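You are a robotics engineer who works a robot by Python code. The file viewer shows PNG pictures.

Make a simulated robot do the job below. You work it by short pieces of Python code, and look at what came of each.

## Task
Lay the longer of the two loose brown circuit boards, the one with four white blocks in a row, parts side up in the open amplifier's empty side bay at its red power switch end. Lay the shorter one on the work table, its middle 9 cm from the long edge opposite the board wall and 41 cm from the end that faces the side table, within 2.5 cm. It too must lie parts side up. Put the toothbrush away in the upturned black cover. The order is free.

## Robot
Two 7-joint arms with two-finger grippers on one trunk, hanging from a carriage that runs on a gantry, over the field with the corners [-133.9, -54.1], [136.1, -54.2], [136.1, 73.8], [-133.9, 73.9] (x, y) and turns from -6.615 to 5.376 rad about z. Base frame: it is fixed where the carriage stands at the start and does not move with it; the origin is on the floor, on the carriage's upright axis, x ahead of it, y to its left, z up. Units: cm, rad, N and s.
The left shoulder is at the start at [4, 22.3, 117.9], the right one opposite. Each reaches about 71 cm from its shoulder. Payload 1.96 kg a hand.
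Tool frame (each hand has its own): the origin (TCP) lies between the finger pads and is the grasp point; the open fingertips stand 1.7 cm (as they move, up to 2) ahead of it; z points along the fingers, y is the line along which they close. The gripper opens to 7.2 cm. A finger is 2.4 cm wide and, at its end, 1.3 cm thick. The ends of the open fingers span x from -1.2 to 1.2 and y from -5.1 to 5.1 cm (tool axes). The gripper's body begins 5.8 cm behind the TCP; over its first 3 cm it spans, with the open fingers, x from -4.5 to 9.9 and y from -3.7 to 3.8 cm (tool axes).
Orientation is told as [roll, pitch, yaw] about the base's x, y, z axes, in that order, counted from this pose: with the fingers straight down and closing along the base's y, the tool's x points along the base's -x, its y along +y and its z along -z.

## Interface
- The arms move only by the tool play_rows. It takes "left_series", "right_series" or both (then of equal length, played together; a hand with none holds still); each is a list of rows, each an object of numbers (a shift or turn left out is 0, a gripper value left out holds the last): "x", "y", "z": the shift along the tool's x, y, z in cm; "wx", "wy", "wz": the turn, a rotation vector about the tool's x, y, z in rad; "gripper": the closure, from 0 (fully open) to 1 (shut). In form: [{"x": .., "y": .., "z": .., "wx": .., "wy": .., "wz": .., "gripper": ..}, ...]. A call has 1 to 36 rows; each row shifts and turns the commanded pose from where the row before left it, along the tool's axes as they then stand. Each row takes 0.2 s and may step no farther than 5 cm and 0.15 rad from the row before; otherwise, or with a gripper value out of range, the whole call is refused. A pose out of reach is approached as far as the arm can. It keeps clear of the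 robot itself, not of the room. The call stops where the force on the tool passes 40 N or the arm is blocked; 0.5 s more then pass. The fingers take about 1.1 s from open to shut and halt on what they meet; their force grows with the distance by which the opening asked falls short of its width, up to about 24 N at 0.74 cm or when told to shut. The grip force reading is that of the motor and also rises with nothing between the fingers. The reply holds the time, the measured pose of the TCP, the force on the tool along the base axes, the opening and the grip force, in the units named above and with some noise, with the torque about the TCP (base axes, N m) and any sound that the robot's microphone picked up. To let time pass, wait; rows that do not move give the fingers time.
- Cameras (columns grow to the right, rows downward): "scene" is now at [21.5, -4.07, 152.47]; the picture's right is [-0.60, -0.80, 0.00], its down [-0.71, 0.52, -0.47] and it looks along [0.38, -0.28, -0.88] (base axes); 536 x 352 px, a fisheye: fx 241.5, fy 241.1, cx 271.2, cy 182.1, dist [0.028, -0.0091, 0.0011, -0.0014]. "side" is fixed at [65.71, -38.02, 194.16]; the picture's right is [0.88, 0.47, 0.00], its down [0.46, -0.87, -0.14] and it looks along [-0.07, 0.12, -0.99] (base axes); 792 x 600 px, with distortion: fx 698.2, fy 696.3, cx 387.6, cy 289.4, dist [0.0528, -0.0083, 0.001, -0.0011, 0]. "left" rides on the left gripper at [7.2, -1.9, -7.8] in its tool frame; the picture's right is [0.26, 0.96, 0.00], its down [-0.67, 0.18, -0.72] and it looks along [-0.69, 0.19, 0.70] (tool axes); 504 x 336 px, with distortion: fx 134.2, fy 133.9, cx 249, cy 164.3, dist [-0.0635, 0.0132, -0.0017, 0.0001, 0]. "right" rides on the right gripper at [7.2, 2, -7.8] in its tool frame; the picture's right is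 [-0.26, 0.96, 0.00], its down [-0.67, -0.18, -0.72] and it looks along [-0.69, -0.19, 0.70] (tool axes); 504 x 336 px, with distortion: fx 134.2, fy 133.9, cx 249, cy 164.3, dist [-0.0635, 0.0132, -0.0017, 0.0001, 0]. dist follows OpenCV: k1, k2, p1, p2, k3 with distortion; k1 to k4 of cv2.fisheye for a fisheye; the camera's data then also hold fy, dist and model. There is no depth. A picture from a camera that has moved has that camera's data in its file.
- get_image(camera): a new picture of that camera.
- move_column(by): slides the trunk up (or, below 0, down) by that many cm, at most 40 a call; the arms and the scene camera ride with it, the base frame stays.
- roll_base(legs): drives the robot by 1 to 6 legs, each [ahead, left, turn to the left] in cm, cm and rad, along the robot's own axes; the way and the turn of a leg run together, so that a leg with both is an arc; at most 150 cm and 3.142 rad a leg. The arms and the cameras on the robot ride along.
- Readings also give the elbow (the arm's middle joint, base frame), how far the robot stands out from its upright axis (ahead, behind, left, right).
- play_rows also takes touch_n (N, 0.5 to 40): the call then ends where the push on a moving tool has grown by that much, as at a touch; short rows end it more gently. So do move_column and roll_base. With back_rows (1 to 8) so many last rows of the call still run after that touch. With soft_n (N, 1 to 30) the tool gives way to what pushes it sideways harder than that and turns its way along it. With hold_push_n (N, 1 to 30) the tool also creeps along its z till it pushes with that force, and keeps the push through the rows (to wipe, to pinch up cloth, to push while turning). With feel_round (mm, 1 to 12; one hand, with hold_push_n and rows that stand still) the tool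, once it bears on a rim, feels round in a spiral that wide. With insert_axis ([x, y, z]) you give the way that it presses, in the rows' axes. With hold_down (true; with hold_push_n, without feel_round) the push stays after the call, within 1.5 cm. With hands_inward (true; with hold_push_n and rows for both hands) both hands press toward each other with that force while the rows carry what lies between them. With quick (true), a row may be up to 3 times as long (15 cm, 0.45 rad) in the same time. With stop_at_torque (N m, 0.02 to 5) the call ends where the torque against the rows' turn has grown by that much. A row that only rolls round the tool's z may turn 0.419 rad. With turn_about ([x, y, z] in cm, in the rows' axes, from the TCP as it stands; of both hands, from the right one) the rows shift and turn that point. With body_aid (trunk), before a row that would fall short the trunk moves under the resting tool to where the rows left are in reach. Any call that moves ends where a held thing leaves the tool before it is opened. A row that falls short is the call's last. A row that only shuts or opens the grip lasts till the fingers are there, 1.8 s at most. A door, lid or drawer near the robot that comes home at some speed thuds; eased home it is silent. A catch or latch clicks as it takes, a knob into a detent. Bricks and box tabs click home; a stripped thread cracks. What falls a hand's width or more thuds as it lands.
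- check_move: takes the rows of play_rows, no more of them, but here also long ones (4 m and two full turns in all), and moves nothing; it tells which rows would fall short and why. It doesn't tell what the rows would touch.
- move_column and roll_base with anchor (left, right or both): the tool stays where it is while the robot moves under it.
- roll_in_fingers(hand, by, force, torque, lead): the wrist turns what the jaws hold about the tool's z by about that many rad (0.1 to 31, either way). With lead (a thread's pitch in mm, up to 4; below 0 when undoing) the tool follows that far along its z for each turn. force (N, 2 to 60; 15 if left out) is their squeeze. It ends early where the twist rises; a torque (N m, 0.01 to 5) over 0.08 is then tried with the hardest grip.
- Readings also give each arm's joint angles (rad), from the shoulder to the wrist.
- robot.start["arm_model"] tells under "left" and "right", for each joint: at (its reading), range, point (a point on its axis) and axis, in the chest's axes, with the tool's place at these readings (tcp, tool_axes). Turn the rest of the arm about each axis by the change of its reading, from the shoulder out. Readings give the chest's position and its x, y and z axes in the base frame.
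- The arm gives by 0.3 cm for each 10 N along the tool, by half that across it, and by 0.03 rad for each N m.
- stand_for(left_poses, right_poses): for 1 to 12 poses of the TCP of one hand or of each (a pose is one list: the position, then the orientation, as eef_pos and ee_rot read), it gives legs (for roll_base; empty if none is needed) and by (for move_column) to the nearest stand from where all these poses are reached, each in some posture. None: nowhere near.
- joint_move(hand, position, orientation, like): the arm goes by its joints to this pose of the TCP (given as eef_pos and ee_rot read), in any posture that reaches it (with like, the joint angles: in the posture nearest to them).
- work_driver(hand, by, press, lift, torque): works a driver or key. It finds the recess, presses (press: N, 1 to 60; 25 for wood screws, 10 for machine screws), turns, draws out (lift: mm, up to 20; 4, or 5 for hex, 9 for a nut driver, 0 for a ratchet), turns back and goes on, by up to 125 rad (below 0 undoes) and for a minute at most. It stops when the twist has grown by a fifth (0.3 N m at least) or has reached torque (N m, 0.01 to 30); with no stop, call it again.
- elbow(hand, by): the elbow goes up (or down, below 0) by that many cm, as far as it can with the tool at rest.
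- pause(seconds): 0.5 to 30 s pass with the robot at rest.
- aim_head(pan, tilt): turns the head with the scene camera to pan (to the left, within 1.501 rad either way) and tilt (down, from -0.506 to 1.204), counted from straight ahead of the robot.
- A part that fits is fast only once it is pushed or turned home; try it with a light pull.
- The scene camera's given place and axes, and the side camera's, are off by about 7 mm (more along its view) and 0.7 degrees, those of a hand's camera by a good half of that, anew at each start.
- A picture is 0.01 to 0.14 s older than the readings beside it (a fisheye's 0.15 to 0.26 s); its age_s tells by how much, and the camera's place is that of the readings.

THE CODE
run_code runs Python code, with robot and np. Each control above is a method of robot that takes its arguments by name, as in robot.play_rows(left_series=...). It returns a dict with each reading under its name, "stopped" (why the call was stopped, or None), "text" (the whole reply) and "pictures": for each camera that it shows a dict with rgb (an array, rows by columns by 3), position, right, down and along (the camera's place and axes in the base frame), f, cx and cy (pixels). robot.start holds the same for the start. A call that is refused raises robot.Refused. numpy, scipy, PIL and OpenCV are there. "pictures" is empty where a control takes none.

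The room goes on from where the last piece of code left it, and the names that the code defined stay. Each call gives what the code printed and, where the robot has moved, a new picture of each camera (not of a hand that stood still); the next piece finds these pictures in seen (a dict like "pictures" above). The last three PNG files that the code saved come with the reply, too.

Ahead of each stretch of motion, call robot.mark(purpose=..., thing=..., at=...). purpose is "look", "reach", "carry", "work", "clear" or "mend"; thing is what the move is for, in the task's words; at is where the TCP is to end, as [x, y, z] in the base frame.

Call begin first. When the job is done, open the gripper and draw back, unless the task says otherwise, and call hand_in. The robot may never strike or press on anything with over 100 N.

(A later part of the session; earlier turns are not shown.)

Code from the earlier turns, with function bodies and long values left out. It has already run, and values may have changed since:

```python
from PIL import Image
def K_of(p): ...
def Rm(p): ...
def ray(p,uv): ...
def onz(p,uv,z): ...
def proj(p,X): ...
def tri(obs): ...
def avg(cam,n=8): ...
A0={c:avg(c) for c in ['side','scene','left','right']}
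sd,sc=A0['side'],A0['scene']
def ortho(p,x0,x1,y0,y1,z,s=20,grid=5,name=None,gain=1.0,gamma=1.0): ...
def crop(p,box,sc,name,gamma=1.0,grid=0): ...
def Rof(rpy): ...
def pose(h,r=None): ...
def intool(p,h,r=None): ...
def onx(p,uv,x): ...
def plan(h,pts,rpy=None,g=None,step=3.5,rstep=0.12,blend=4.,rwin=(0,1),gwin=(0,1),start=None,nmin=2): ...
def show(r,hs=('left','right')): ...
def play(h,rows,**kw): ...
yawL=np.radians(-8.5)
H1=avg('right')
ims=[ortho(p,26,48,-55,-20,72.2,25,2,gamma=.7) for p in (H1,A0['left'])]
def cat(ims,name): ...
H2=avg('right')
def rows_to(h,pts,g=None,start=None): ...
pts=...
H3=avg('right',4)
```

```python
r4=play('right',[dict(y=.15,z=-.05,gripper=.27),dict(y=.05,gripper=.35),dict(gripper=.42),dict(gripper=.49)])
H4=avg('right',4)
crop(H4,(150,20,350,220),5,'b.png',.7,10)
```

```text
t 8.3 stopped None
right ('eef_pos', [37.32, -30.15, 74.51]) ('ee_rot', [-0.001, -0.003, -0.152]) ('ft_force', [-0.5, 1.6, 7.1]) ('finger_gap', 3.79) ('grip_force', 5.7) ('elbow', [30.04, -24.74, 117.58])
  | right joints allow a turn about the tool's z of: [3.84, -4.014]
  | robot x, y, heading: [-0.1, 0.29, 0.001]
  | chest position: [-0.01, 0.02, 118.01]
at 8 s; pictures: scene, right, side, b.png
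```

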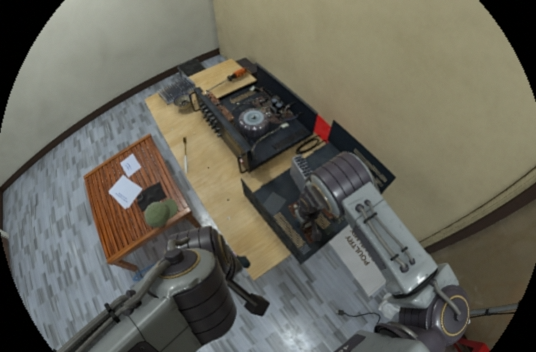

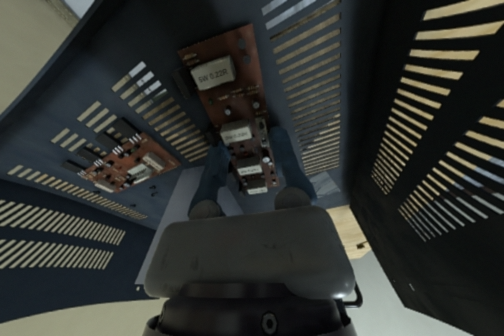

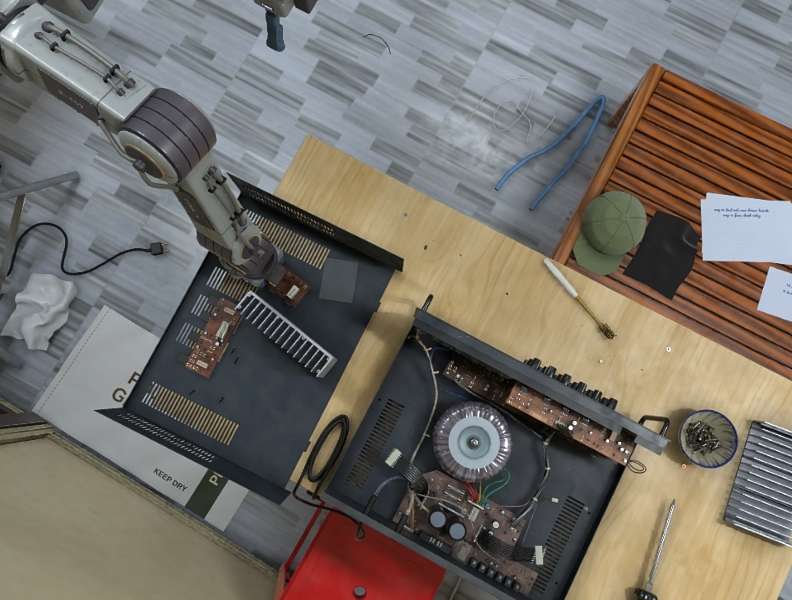

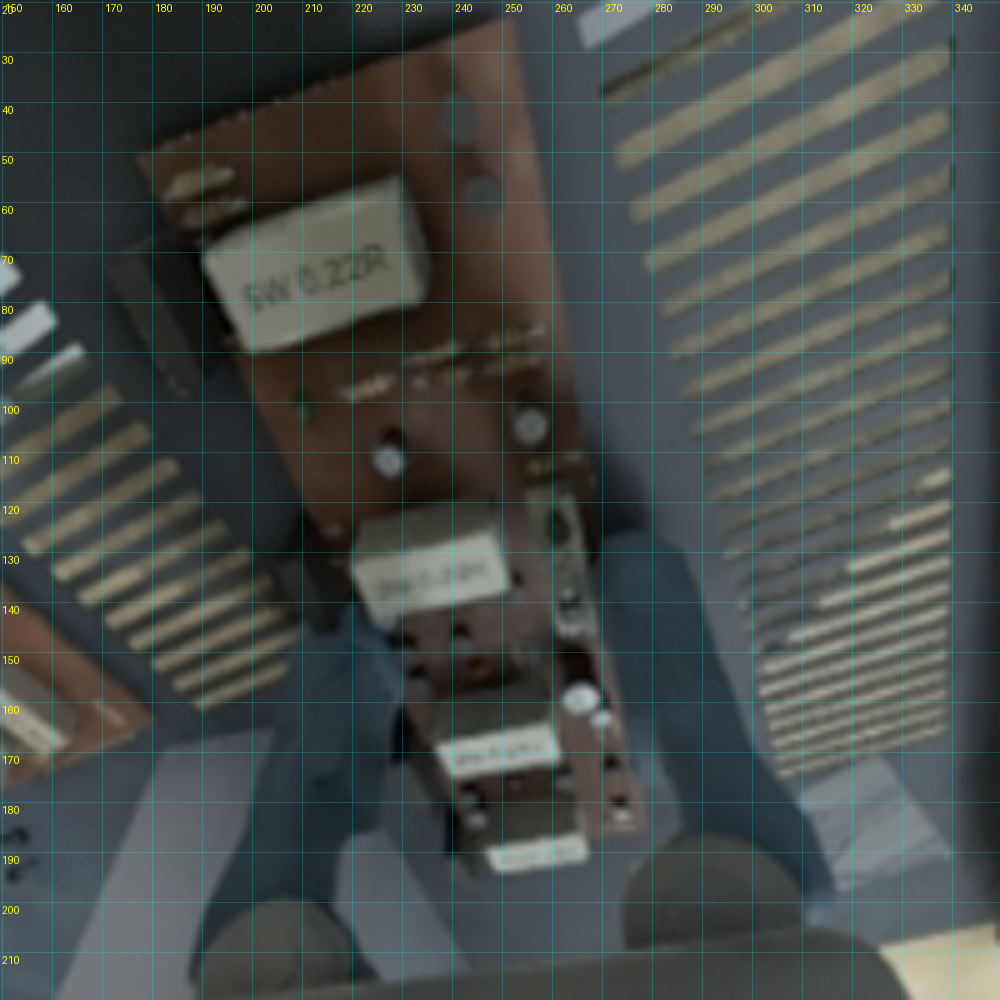

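```python
H4=avg('right',16)
T4=intool(H4,'right',r4)
for nm,uv in [('open',(297,122.5)),('5.8',(290,123.5)),('3.8',(278,126))]:
    print(nm,onx(T4,uv,0.3),onx(T4,uv,0.7),onx(T4,uv,1.2))
for uv in [(270.5,128),(269,133),(269,140),(271,150),(274.5,162),(277,175)]:
    print(uv,onx(T4,uv,1.2),onx(T4,uv,0),onx(T4,uv,-1.2))
print('board corners',tri([(H1,(256.3,30.7)),(H2,(255.5,32)),(H4,(252,23))]),tri([(H1,(219,44)),(H2,(192.7,55.5)),(H4,(176.5,50))]))
print(tri([(H1,(274,138)),(H2,(280,177))]))
print('short',tri([(H1,(207.5,118)),(H2,(188.5,156.5))]),tri([(H1,(189,92.5)),(H2,(156,124.5))]))
q=dict(H4);q['rgb']=np.clip(H4['rgb']*2.0,0,255).astype('u1')
crop(q,(190,105,310,205),10,'b.png',.8,0)
q=dict(H3);q['rgb']=np.clip(H3['rgb']*2.0,0,255).astype('u1')
crop(q,(190,105,310,205),10,'a.png',.8,0)
crop(sd,(90,130,180,230),10,'c.png',.8,0)
```

```text
open [0.3  4.38 3.22] [0.7  4.23 2.57] [1.2  4.04 1.76]
5.8 [0.3  3.78 3.31] [0.7  3.66 2.66] [1.2  3.51 1.85]
3.8 [0.3  2.69 3.35] [0.7  2.64 2.69] [1.2  2.57 1.88]
(270.5, 128) [1.2  1.95 1.83] [0.   2.   3.79] [-1.2   2.04  5.74]
(269, 133) [1.2  1.76 1.18] [0.   1.76 2.99] [-1.2   1.76  4.81]
(269, 140) [1.2  1.67 0.29] [0.   1.65 1.92] [-1.2   1.63  3.56]
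(271, 150) [ 1.2   1.68 -0.86] [0.   1.66 0.55] [-1.2   1.65  1.95]
(274.5, 162) [ 1.2   1.76 -2.02] [ 0.    1.76 -0.85] [-1.2   1.76  0.32]
(277, 175) [ 1.2   1.76 -3.04] [ 0.    1.76 -2.08] [-1.2   1.76 -1.12]
board corners (array([ 30.13, -26.85,  69.71]), [array([-0. ,  1.5]), array([-1. , -1.3]), array([ 1.1, -1.5])]) (array([ 29.41, -31.43,  72.3 ]), [array([0.5, 1.3]), array([-1.3, -1.2]), array([ 0.2, -1.1])])
(array([ 44.65, -29.22,  72.79]), [array([-0., -0.]), array([ 0., -0.])])
short (array([ 36.65, -38.04,  72.7 ]), [array([0.6, 0.4]), array([-1. , -0.4])]) (array([ 32.23, -38.45,  72.21]), [array([0.2, 0.2]), array([-0.4, -0.3])])
at 8 s; pictures: b.png, a.png, c.png
```

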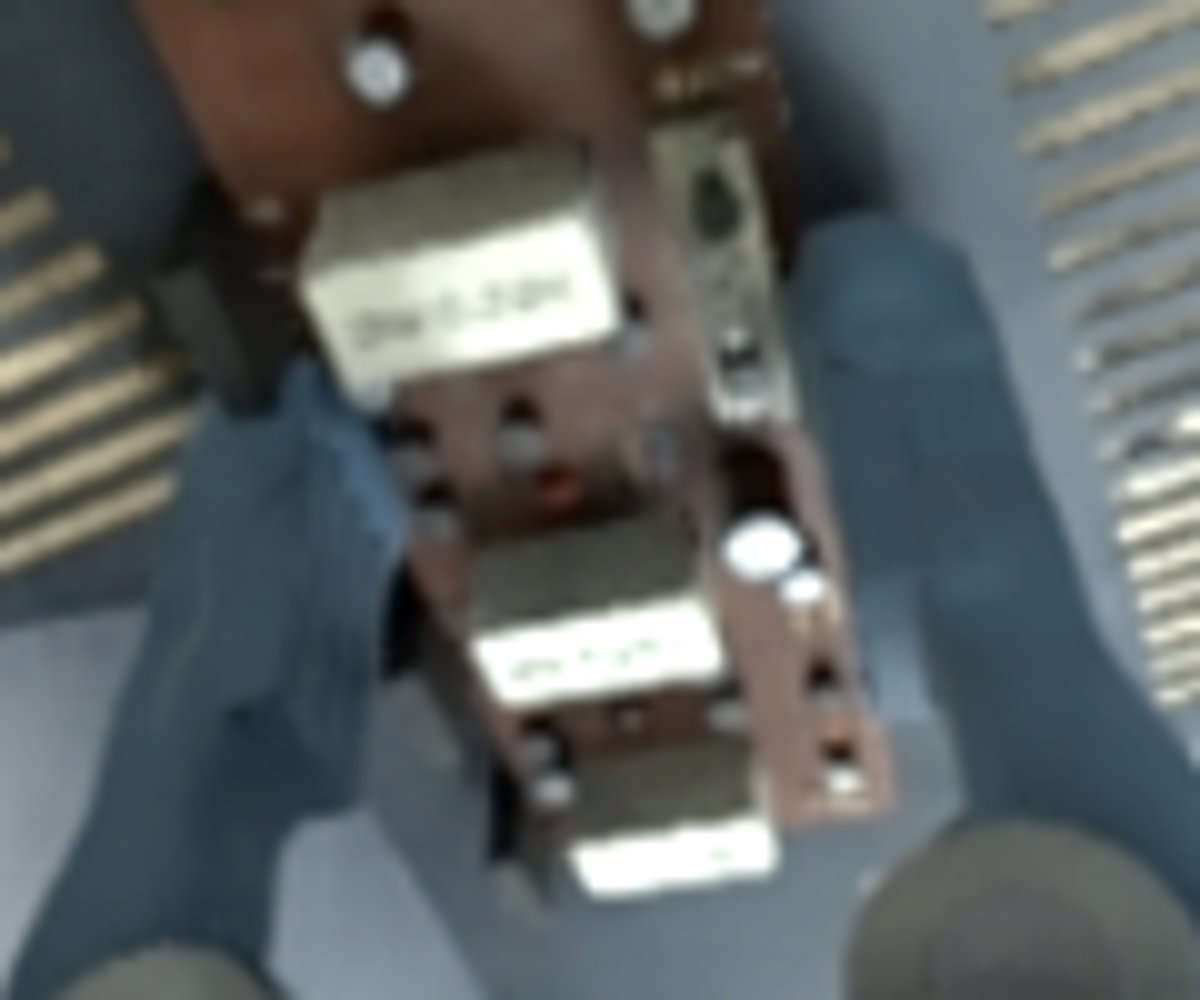

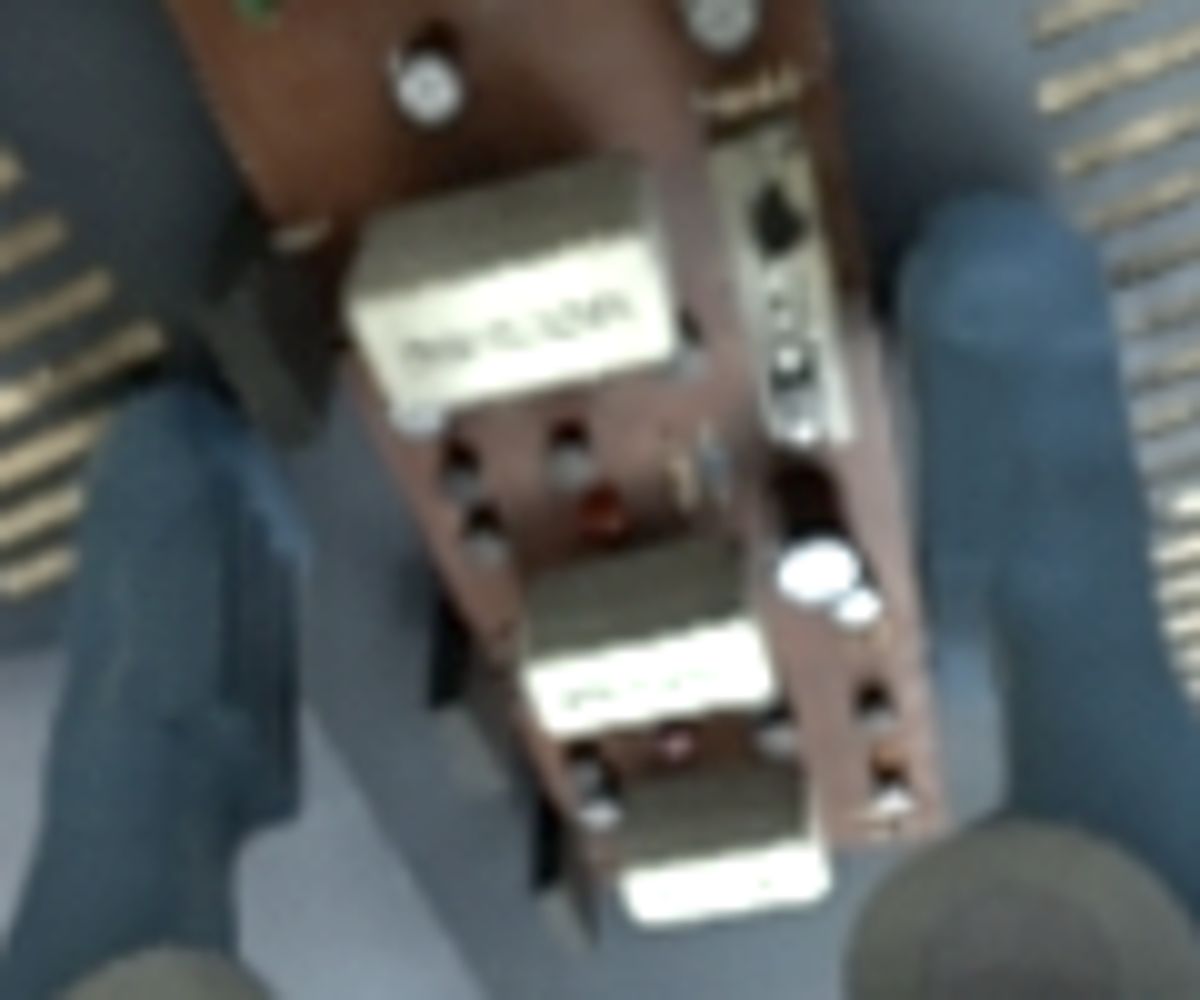

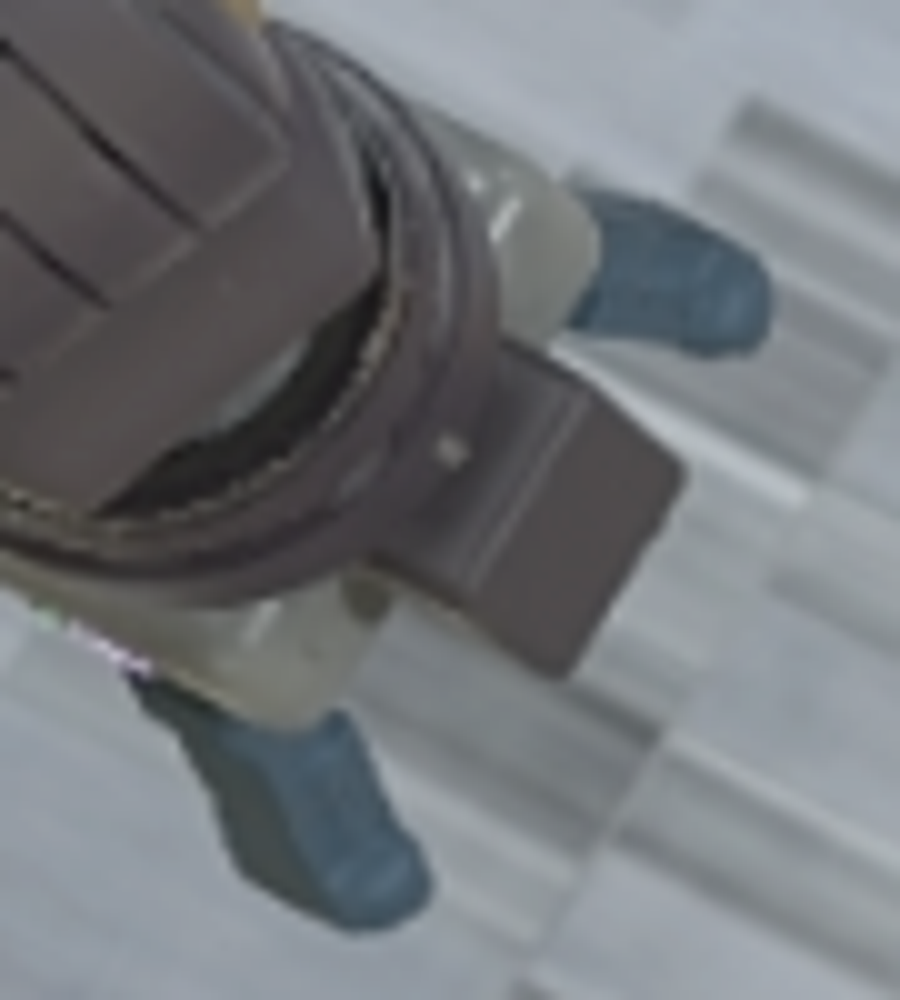

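```python
robot.mark(purpose='mend',thing='longer circuit board',at=[36.0,-30.4,74.0])
r5=play('right',[dict(gripper=.13),dict(x=.4,y=-.2),dict(x=.6,y=-.2),dict(x=.3,z=.1),dict(z=.12),dict(z=.1)])
H5=avg('right',8)
T5=intool(H5,'right',r5)
def onzt(p,uv,z):return onz(p,uv,z)
q=dict(H5);q['rgb']=np.clip(H5['rgb']*1.7,0,255).astype('u1')
crop(q,(160,30,330,205),6,'a.png',.8,10)
```

```text
t 11.4 stopped None
right ('eef_pos', [36.06, -30.4, 73.97]) ('ee_rot', [-0.001, 0.001, -0.152]) ('ft_force', [0.7, 0.1, 5.6]) ('finger_gap', 6.26) ('grip_force', 0.7) ('elbow', [29.92, -25.35, 117.52])
  | right joints allow a turn about the tool's z of: [3.665, -4.014]
  | robot x, y, heading: [-0.1, 0.29, 0.001]
  | chest position: [-0.01, 0.01, 118.01]
at 11 s; pictures: scene, right, side, a.png
```

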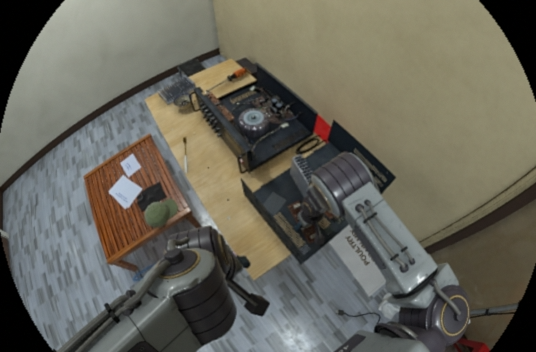

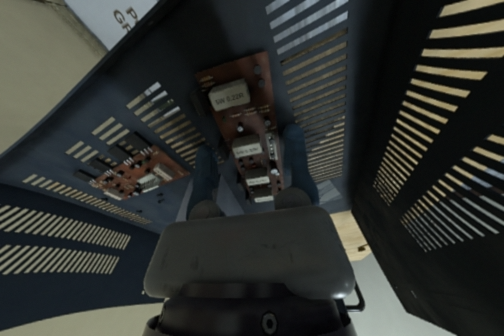

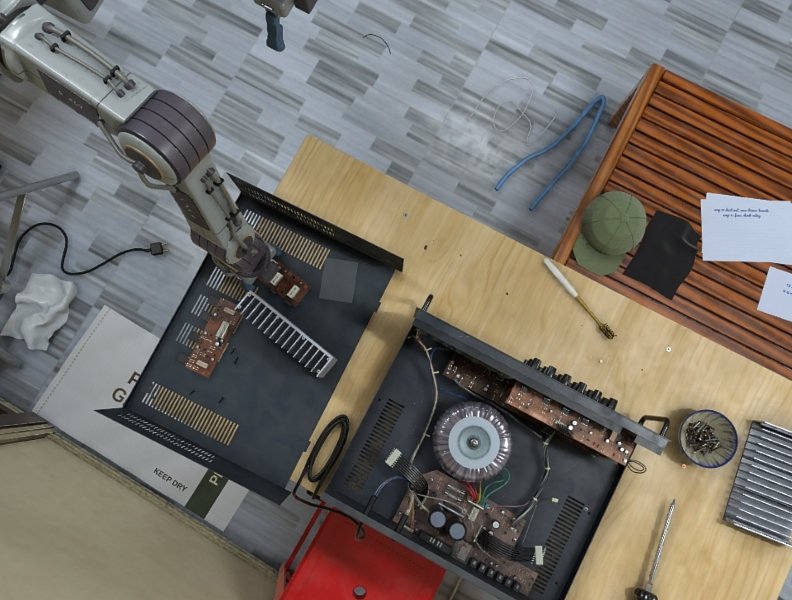

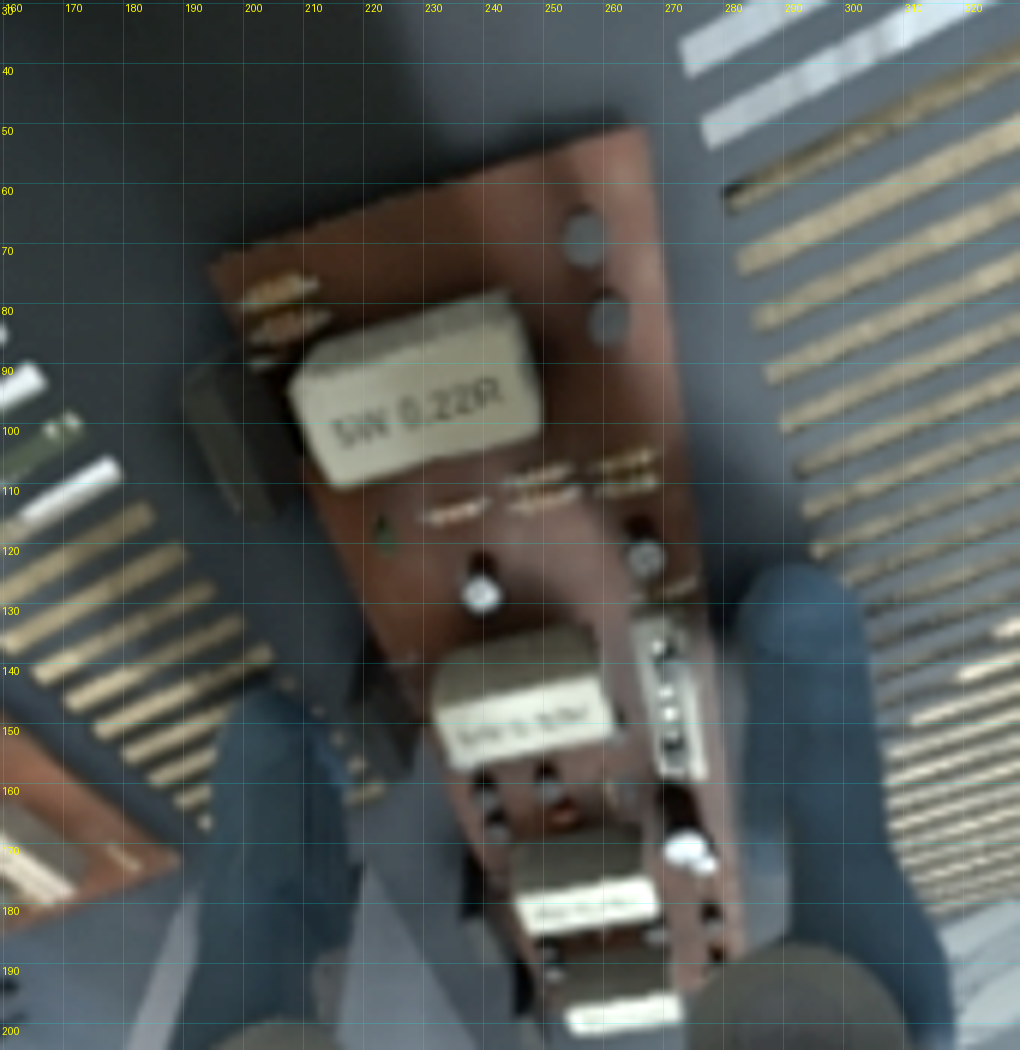

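```python
robot.mark(purpose='reach',thing='longer circuit board',at=[36.05,-30.4,74.05])
r6=play('right',[dict(gripper=.22),dict(z=-.05,gripper=.31),dict(z=-.03,gripper=.39),dict(gripper=.47)])
H6=avg('right',8)
q=dict(H6);q['rgb']=np.clip(H6['rgb']*1.7,0,255).astype('u1')
crop(q,(160,30,330,205),6,'a.png',.8,10)
```

```text
t 13.4 stopped None
right ('eef_pos', [35.97, -30.67, 74.36]) ('ee_rot', [0.007, 0.002, -0.154]) ('ft_force', [-1.9, -2.1, 13.4]) ('finger_gap', 4.67) ('grip_force', 23.0) ('elbow', [29.83, -25.2, 117.55])
  | right joints allow a turn about the tool's z of: [3.665, -4.189]
  | robot x, y, heading: [-0.1, 0.29, 0.001]
  | chest position: [0.08, -0.04, 117.93]
at 13 s; pictures: scene, right, side, a.png
```

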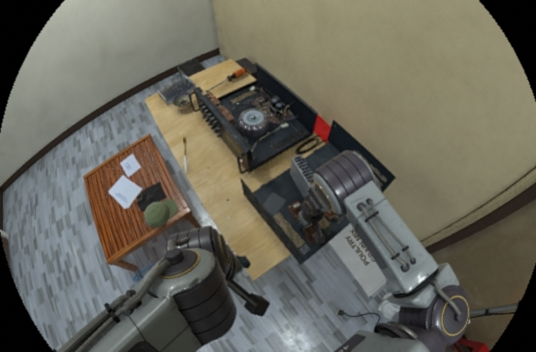

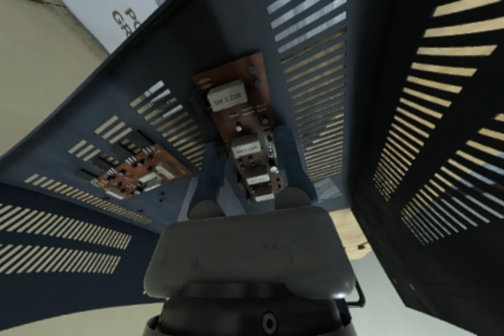

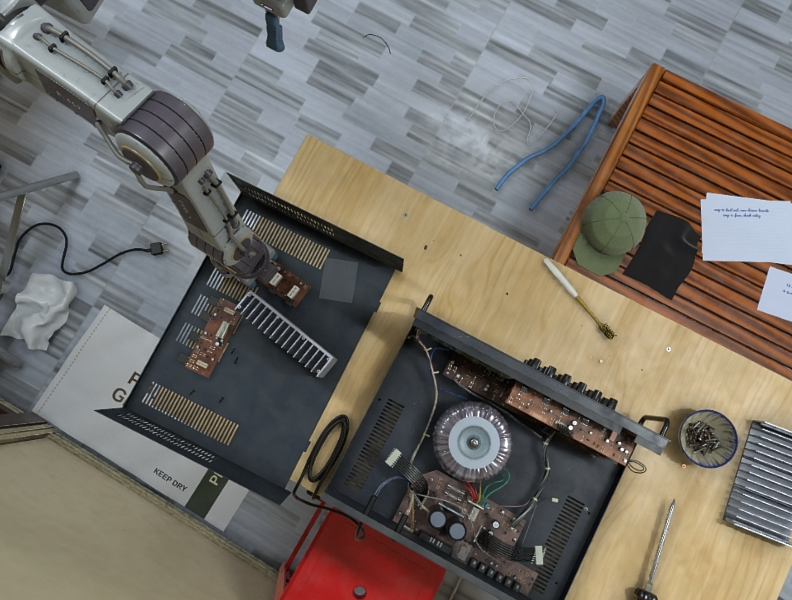

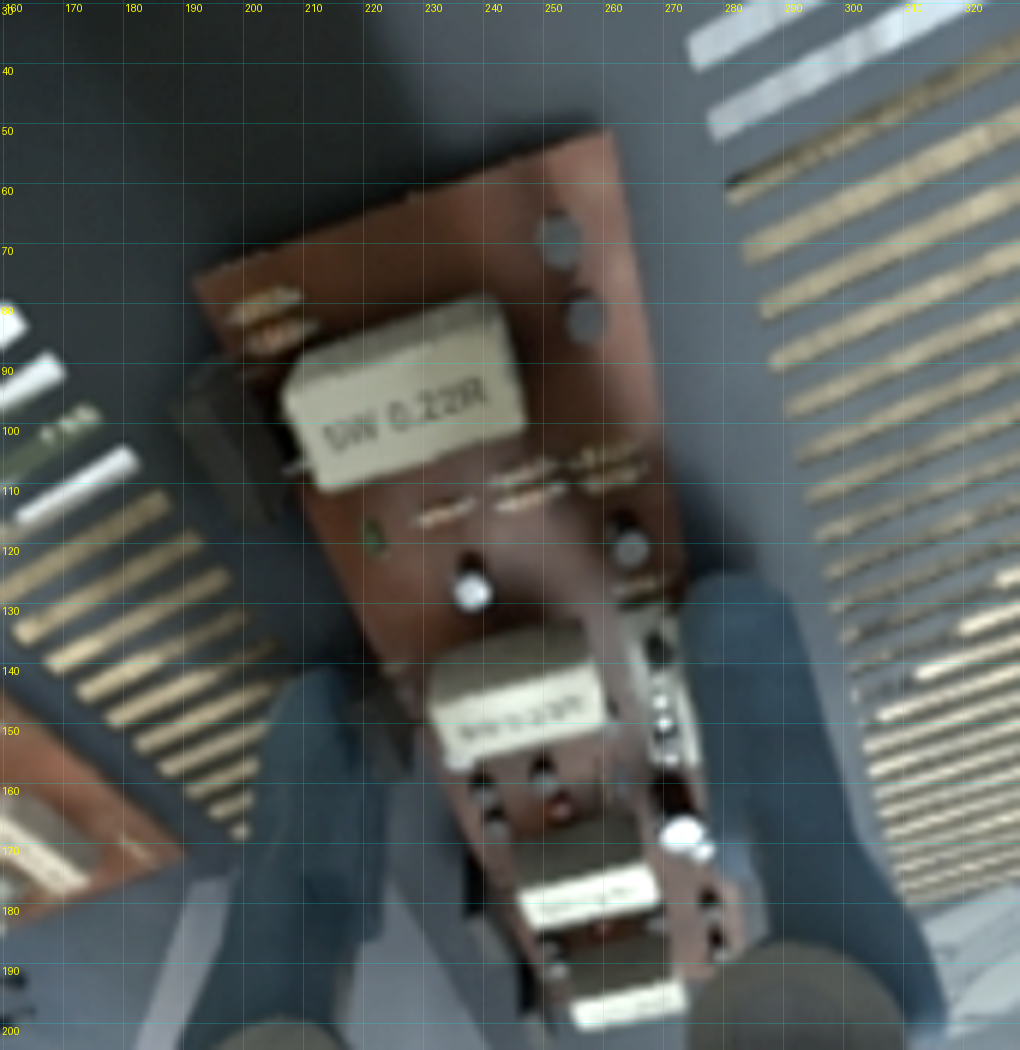

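```python
robot.mark(purpose='carry',thing='longer circuit board',at=[36.0,-30.0,78])
r7=play('right',[dict(z=-.3),dict(z=-.5),dict(z=-.9,y=.2),dict(z=-1.2,y=.3),dict(z=-.9,y=.2)])
H7=avg('right',8)
q=dict(H7);q['rgb']=np.clip(H7['rgb']*1.7,0,255).astype('u1')
crop(q,(160,30,330,205),6,'a.png',.8,10)
```

```text
t 15.0 stopped None
right ('eef_pos', [36.12, -29.72, 77.78]) ('ee_rot', [0.0, 0.003, -0.151]) ('ft_force', [0.6, -0.8, 0.0]) ('finger_gap', 4.59) ('grip_force', 0.1) ('elbow', [30.01, -24.51, 121.27])
  | right joints allow a turn about the tool's z of: [3.665, -3.491]
  | robot x, y, heading: [-0.1, 0.29, 0.001]
  | chest position: [0.0, -0.05, 117.94]
at 15 s; pictures: scene, right, side, a.png
```

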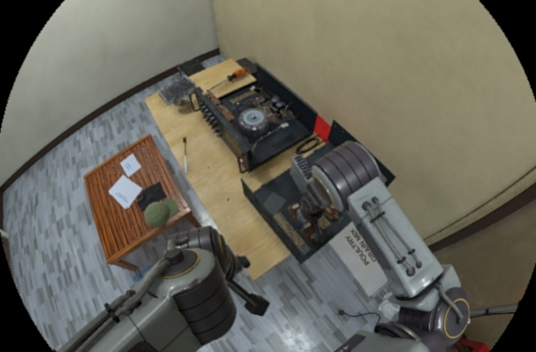

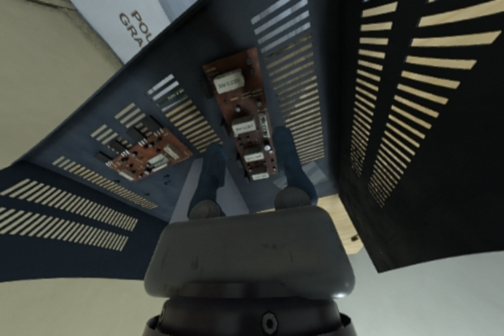

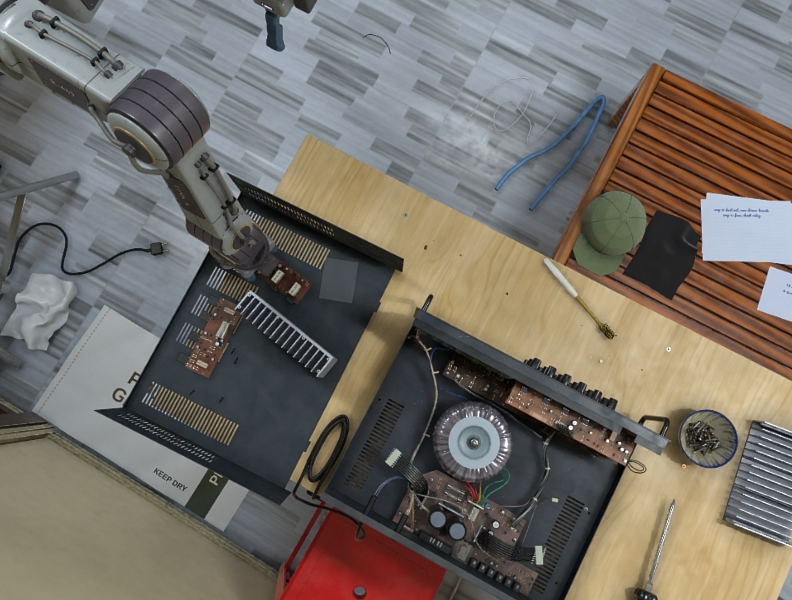

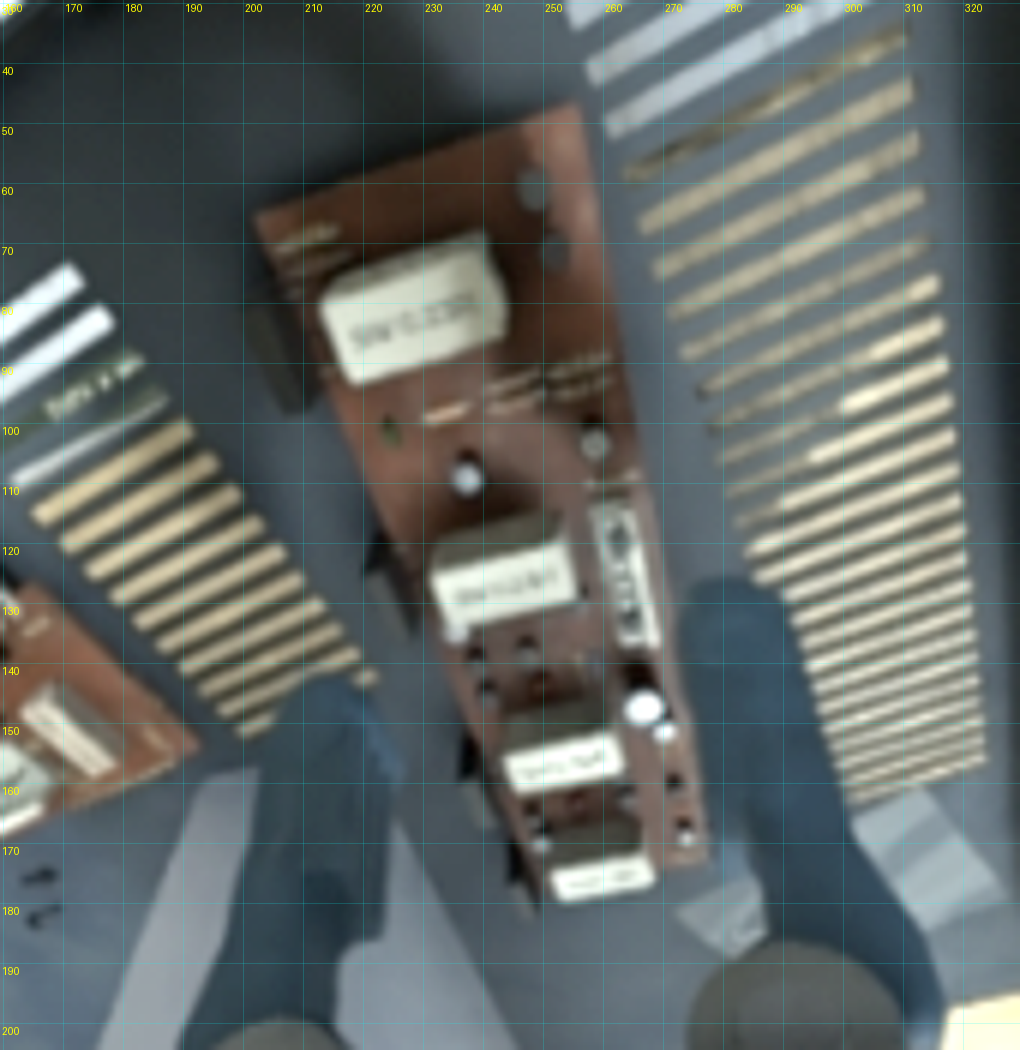

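```python
def br(p,k=1.7):
    q=dict(p);q['rgb']=np.clip(p['rgb']*k,0,255).astype('u1');return q
H7=avg('right',24)
cat([crop(br(H5,1.4),(212,118,290,190),11,None,.7,10),crop(br(H6,1.4),(212,118,290,190),11,None,.7,10)],'a.png')
cat([crop(br(H7,1.3),(212,98,284,170),12,None,.7,10),crop(br(H4,1.4),(200,105,278,183),11,None,.7,10)],'b.png')
cat([crop(br(H5,1.5),(70,130,195,210),12,None,.7,10)],'c.png')
```

```text
at 15 s; pictures: a.png, b.png, c.png
```

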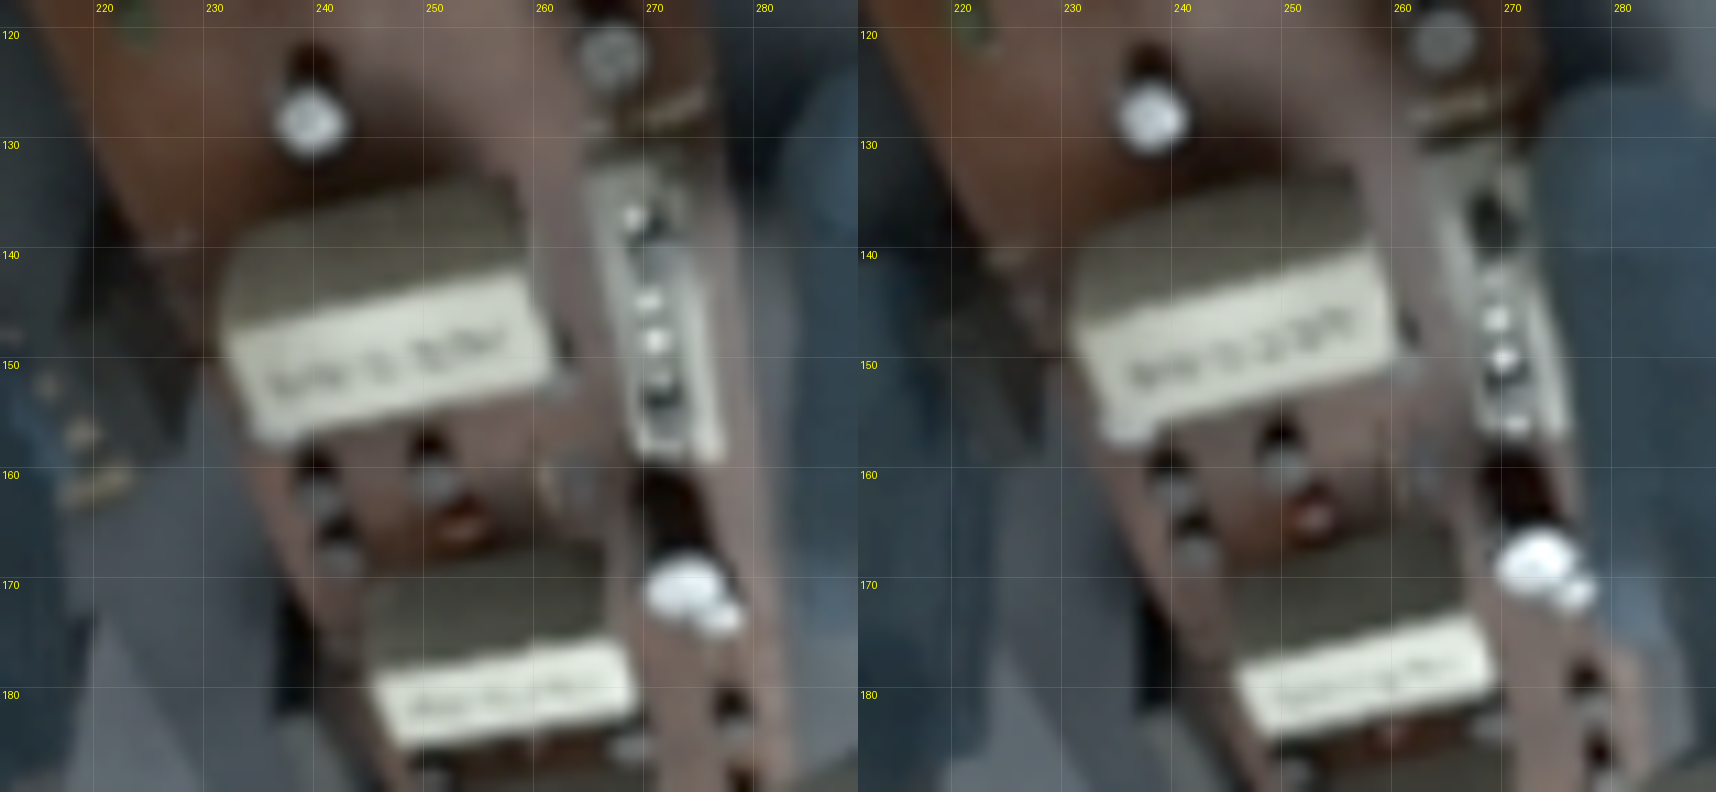

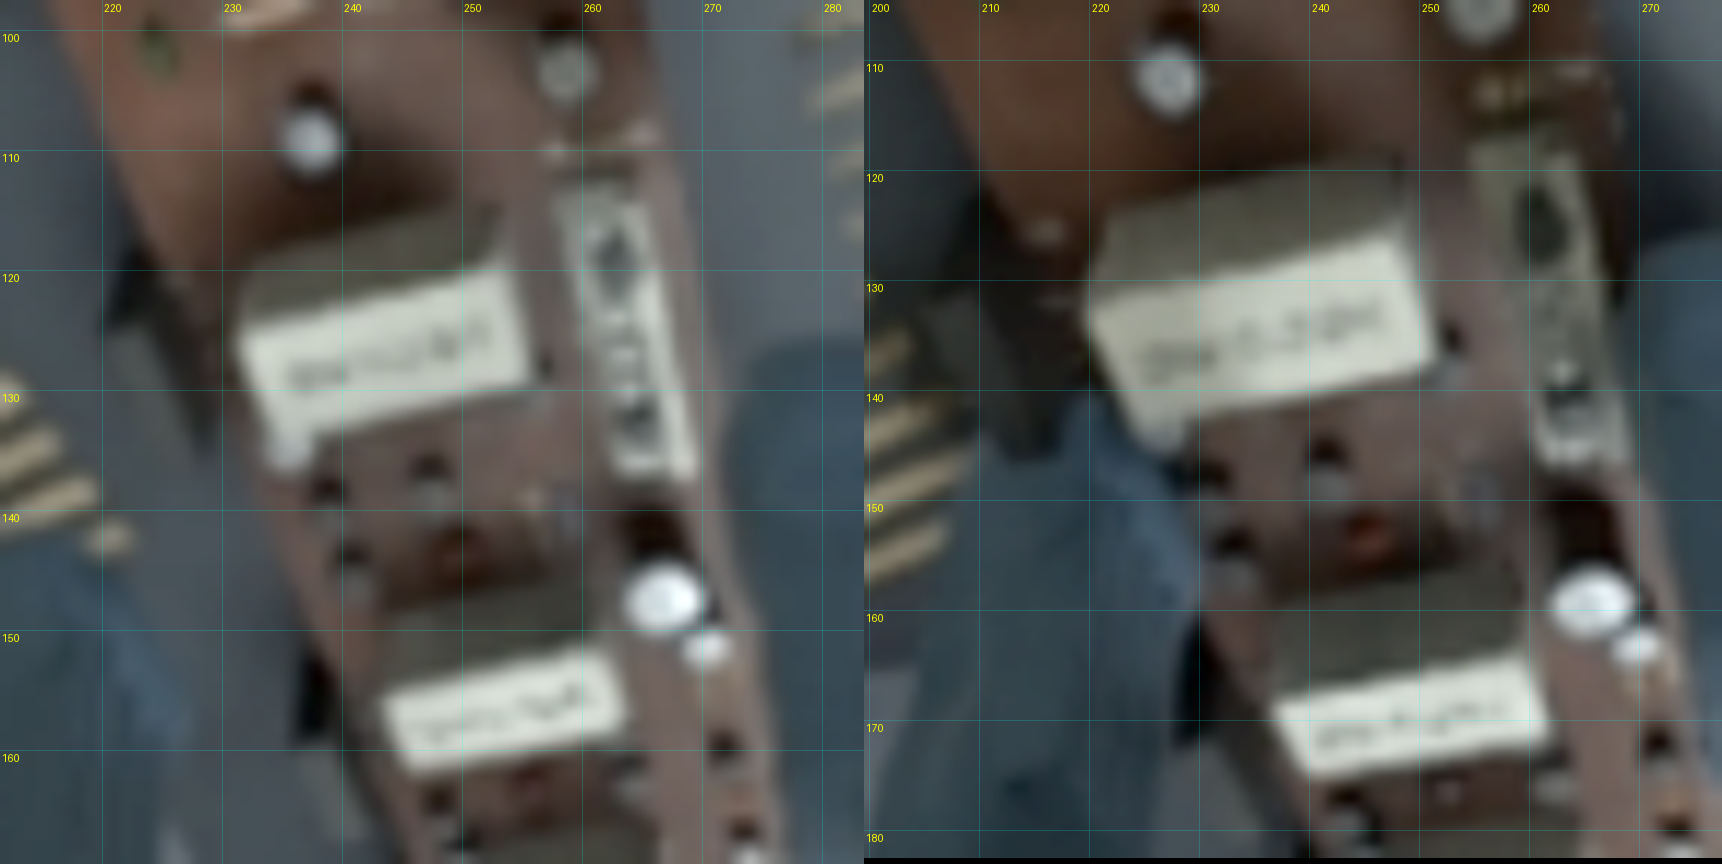

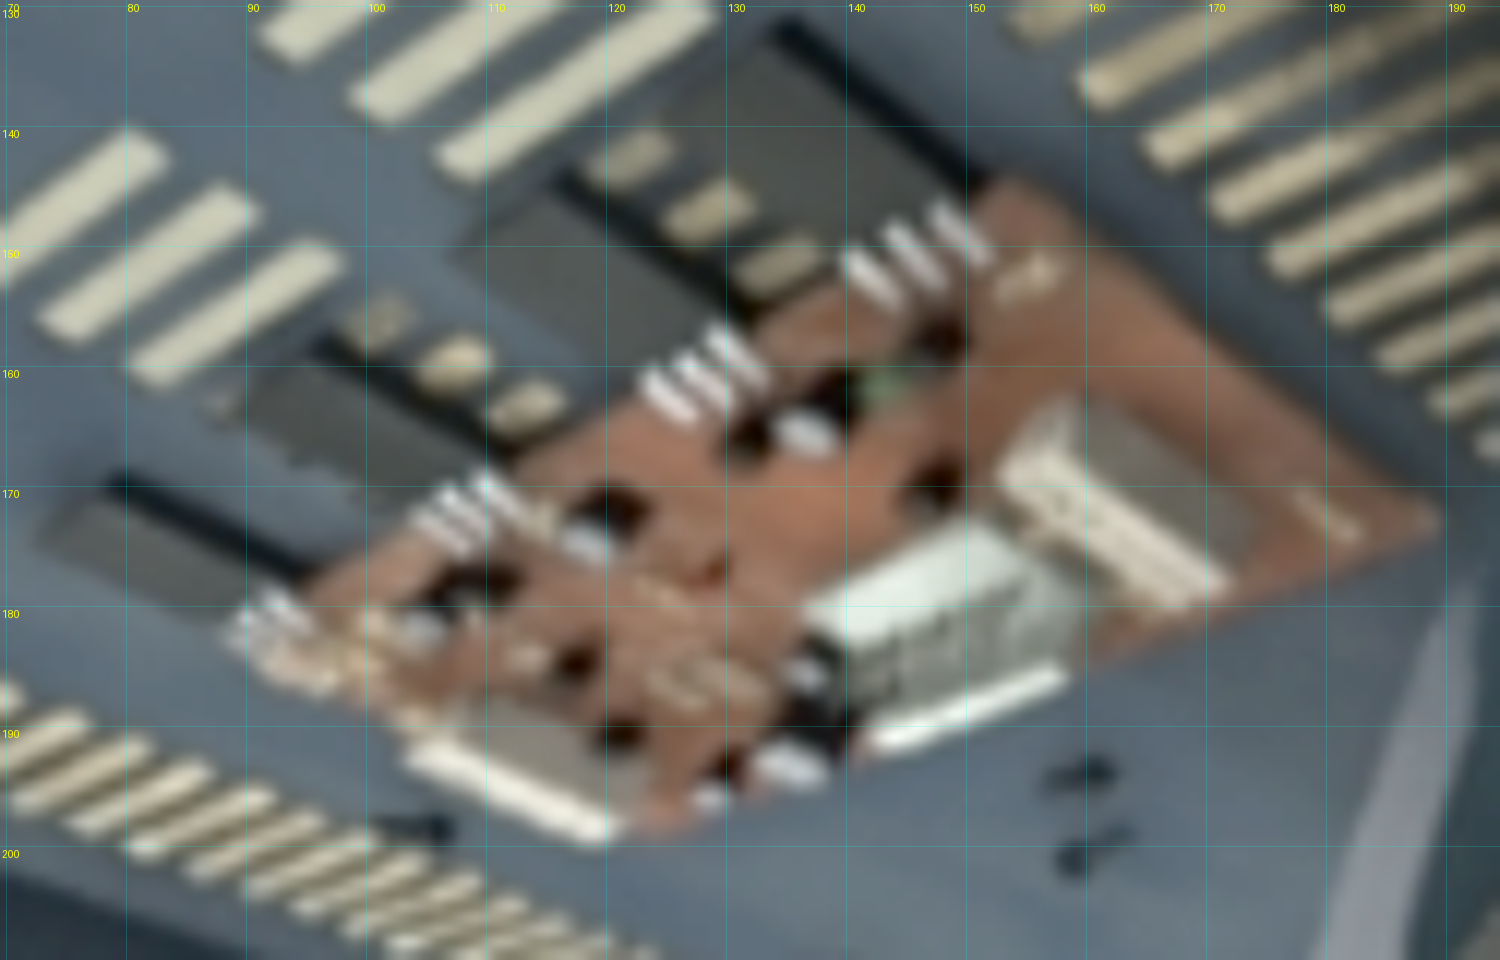

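```python
def height(p,base,top,z0):
    B=onz(p,base,z0);hs=np.arange(0,15,.02)
    e=np.linalg.norm(proj(p,B+np.outer(hs,[0,0,1]))-top,axis=1);return B,hs[e.argmin()],e.min()
print('blk2',height(H5,(258,133),(259.3,142),72.5),height(H5,(233,138.5),(231.5,147.5),72.5))
print('blk3',height(H5,(266.5,166.3),(267.8,175.5),72.5))
print('blk2 H7',height(H7,(253,113.8),(253.2,119.5),72.5))
print('tr3',height(H5,(238.5,171.5),(238,182),72.3),'tr2',height(H7,(222.7,117.5),(221.8,124.3),72.3))
t7,R7=pose('right',r7)
def tl(X):return R7.T@(X-t7)
for nm,uv,z in [('blk nl',(231.2,124.8),73.7),('blk nr',(253.2,119.5),73.7),('blk fr',(255.8,129.5),73.7),('blk fl',(233.5,134.5),73.7),
  ('tr no',(220.2,124.7),73.8),('tr ni',(223.7,124),73.8),('tr fo',(225.5,136.3),73.8),('c1',(201.3,65),72.5),('c2',(256,46.3),72.5),('c3',(277.3,172.7),72.5),('conn',(257.5,113.5),72.8),('conn',(269.5,137.5),72.8)]:
    X=onz(H7,uv,z);print(nm,X,tl(X))
```

```text
blk2 (array([ 34.99, -29.18,  72.5 ]), np.float64(1.24), np.float64(0.5172207610075009)) (array([ 34.64, -31.31,  72.5 ]), np.float64(1.22), np.float64(0.18389411629591024))
blk3 (array([ 39.04, -29.82,  72.5 ]), np.float64(1.22), np.float64(0.1674337380848553))
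blk2 H7 (array([ 34.97, -28.76,  72.5 ]), np.float64(1.22), np.float64(0.08008080114096558))
tr3 (array([ 38.8 , -32.93,  72.3 ]), np.float64(1.42), np.float64(0.2529811137298356)) tr2 (array([ 34.14, -31.84,  72.3 ]), np.float64(1.36), np.float64(1.1470785007549404))
blk nl [ 34.62 -30.94  73.7 ] [ 1.29 -1.43  4.08]
blk nr [ 34.98 -28.76  73.7 ] [1.26 0.77 4.08]
blk fr [ 36.08 -28.94  73.7 ] [0.15 0.76 4.08]
blk fl [ 35.69 -31.26  73.7 ] [ 0.18 -1.59  4.08]
tr no [ 34.13 -31.87  73.8 ] [ 1.63 -2.42  3.98]
tr ni [ 34.2  -31.52  73.8 ] [ 1.61 -2.07  3.98]
tr fo [ 35.49 -32.08  73.8 ] [ 0.26 -2.43  3.98]
c1 [ 29.42 -30.96  72.5 ] [ 6.42 -2.23  5.3 ]
c2 [ 30.15 -26.48  72.5 ] [6.37 2.3  5.3 ]
c3 [ 44.78 -28.95  72.5 ] [-8.46  2.06  5.25]
conn [ 34.99 -28.29  72.8 ] [1.32 1.24 4.98]
conn [ 38.16 -28.08  72.8 ] [-1.79  1.93  4.97]
at 15 s; pictures: none, as the robot has not moved
```

```python
robot.mark(purpose='mend',thing='longer circuit board',at=[35.55,-30.2,74.8])
r8=play('right',[dict(x=.2,y=-.25,z=.4),dict(x=.2,y=-.25,z=.4),dict(x=.1,y=-.1,z=.45),dict(z=.5),dict(z=.45),dict(z=.35),dict(z=.25),dict(z=.15),dict(z=.1)],touch_n=3)
H8=avg('right',8)
crop(br(H8,1.5),(190,105,310,205),10,'a.png',.8,10)
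```

```text
t 15.7 stopped stopped in row 1 (right hand): the held thing left the tool; the commanded pose is now the measured one
right ('eef_pos', [35.98, -29.81, 77.66]) ('ee_rot', [-0.001, 0.005, -0.153]) ('ft_force', [0.4, 0.3, 0.0]) ('finger_gap', 3.64) ('grip_force', 0.0) ('elbow', [29.96, -24.28, 120.88])
  | right joints allow a turn about the tool's z of: [3.665, -3.491]
  | robot x, y, heading: [-0.1, 0.29, 0.001]
  | chest position: [0.0, -0.05, 117.94]
  | stopped in row 1 (right hand): the held thing left the tool; the commanded pose is now the measured one
at 16 s; pictures: scene, right, side, a.png
```

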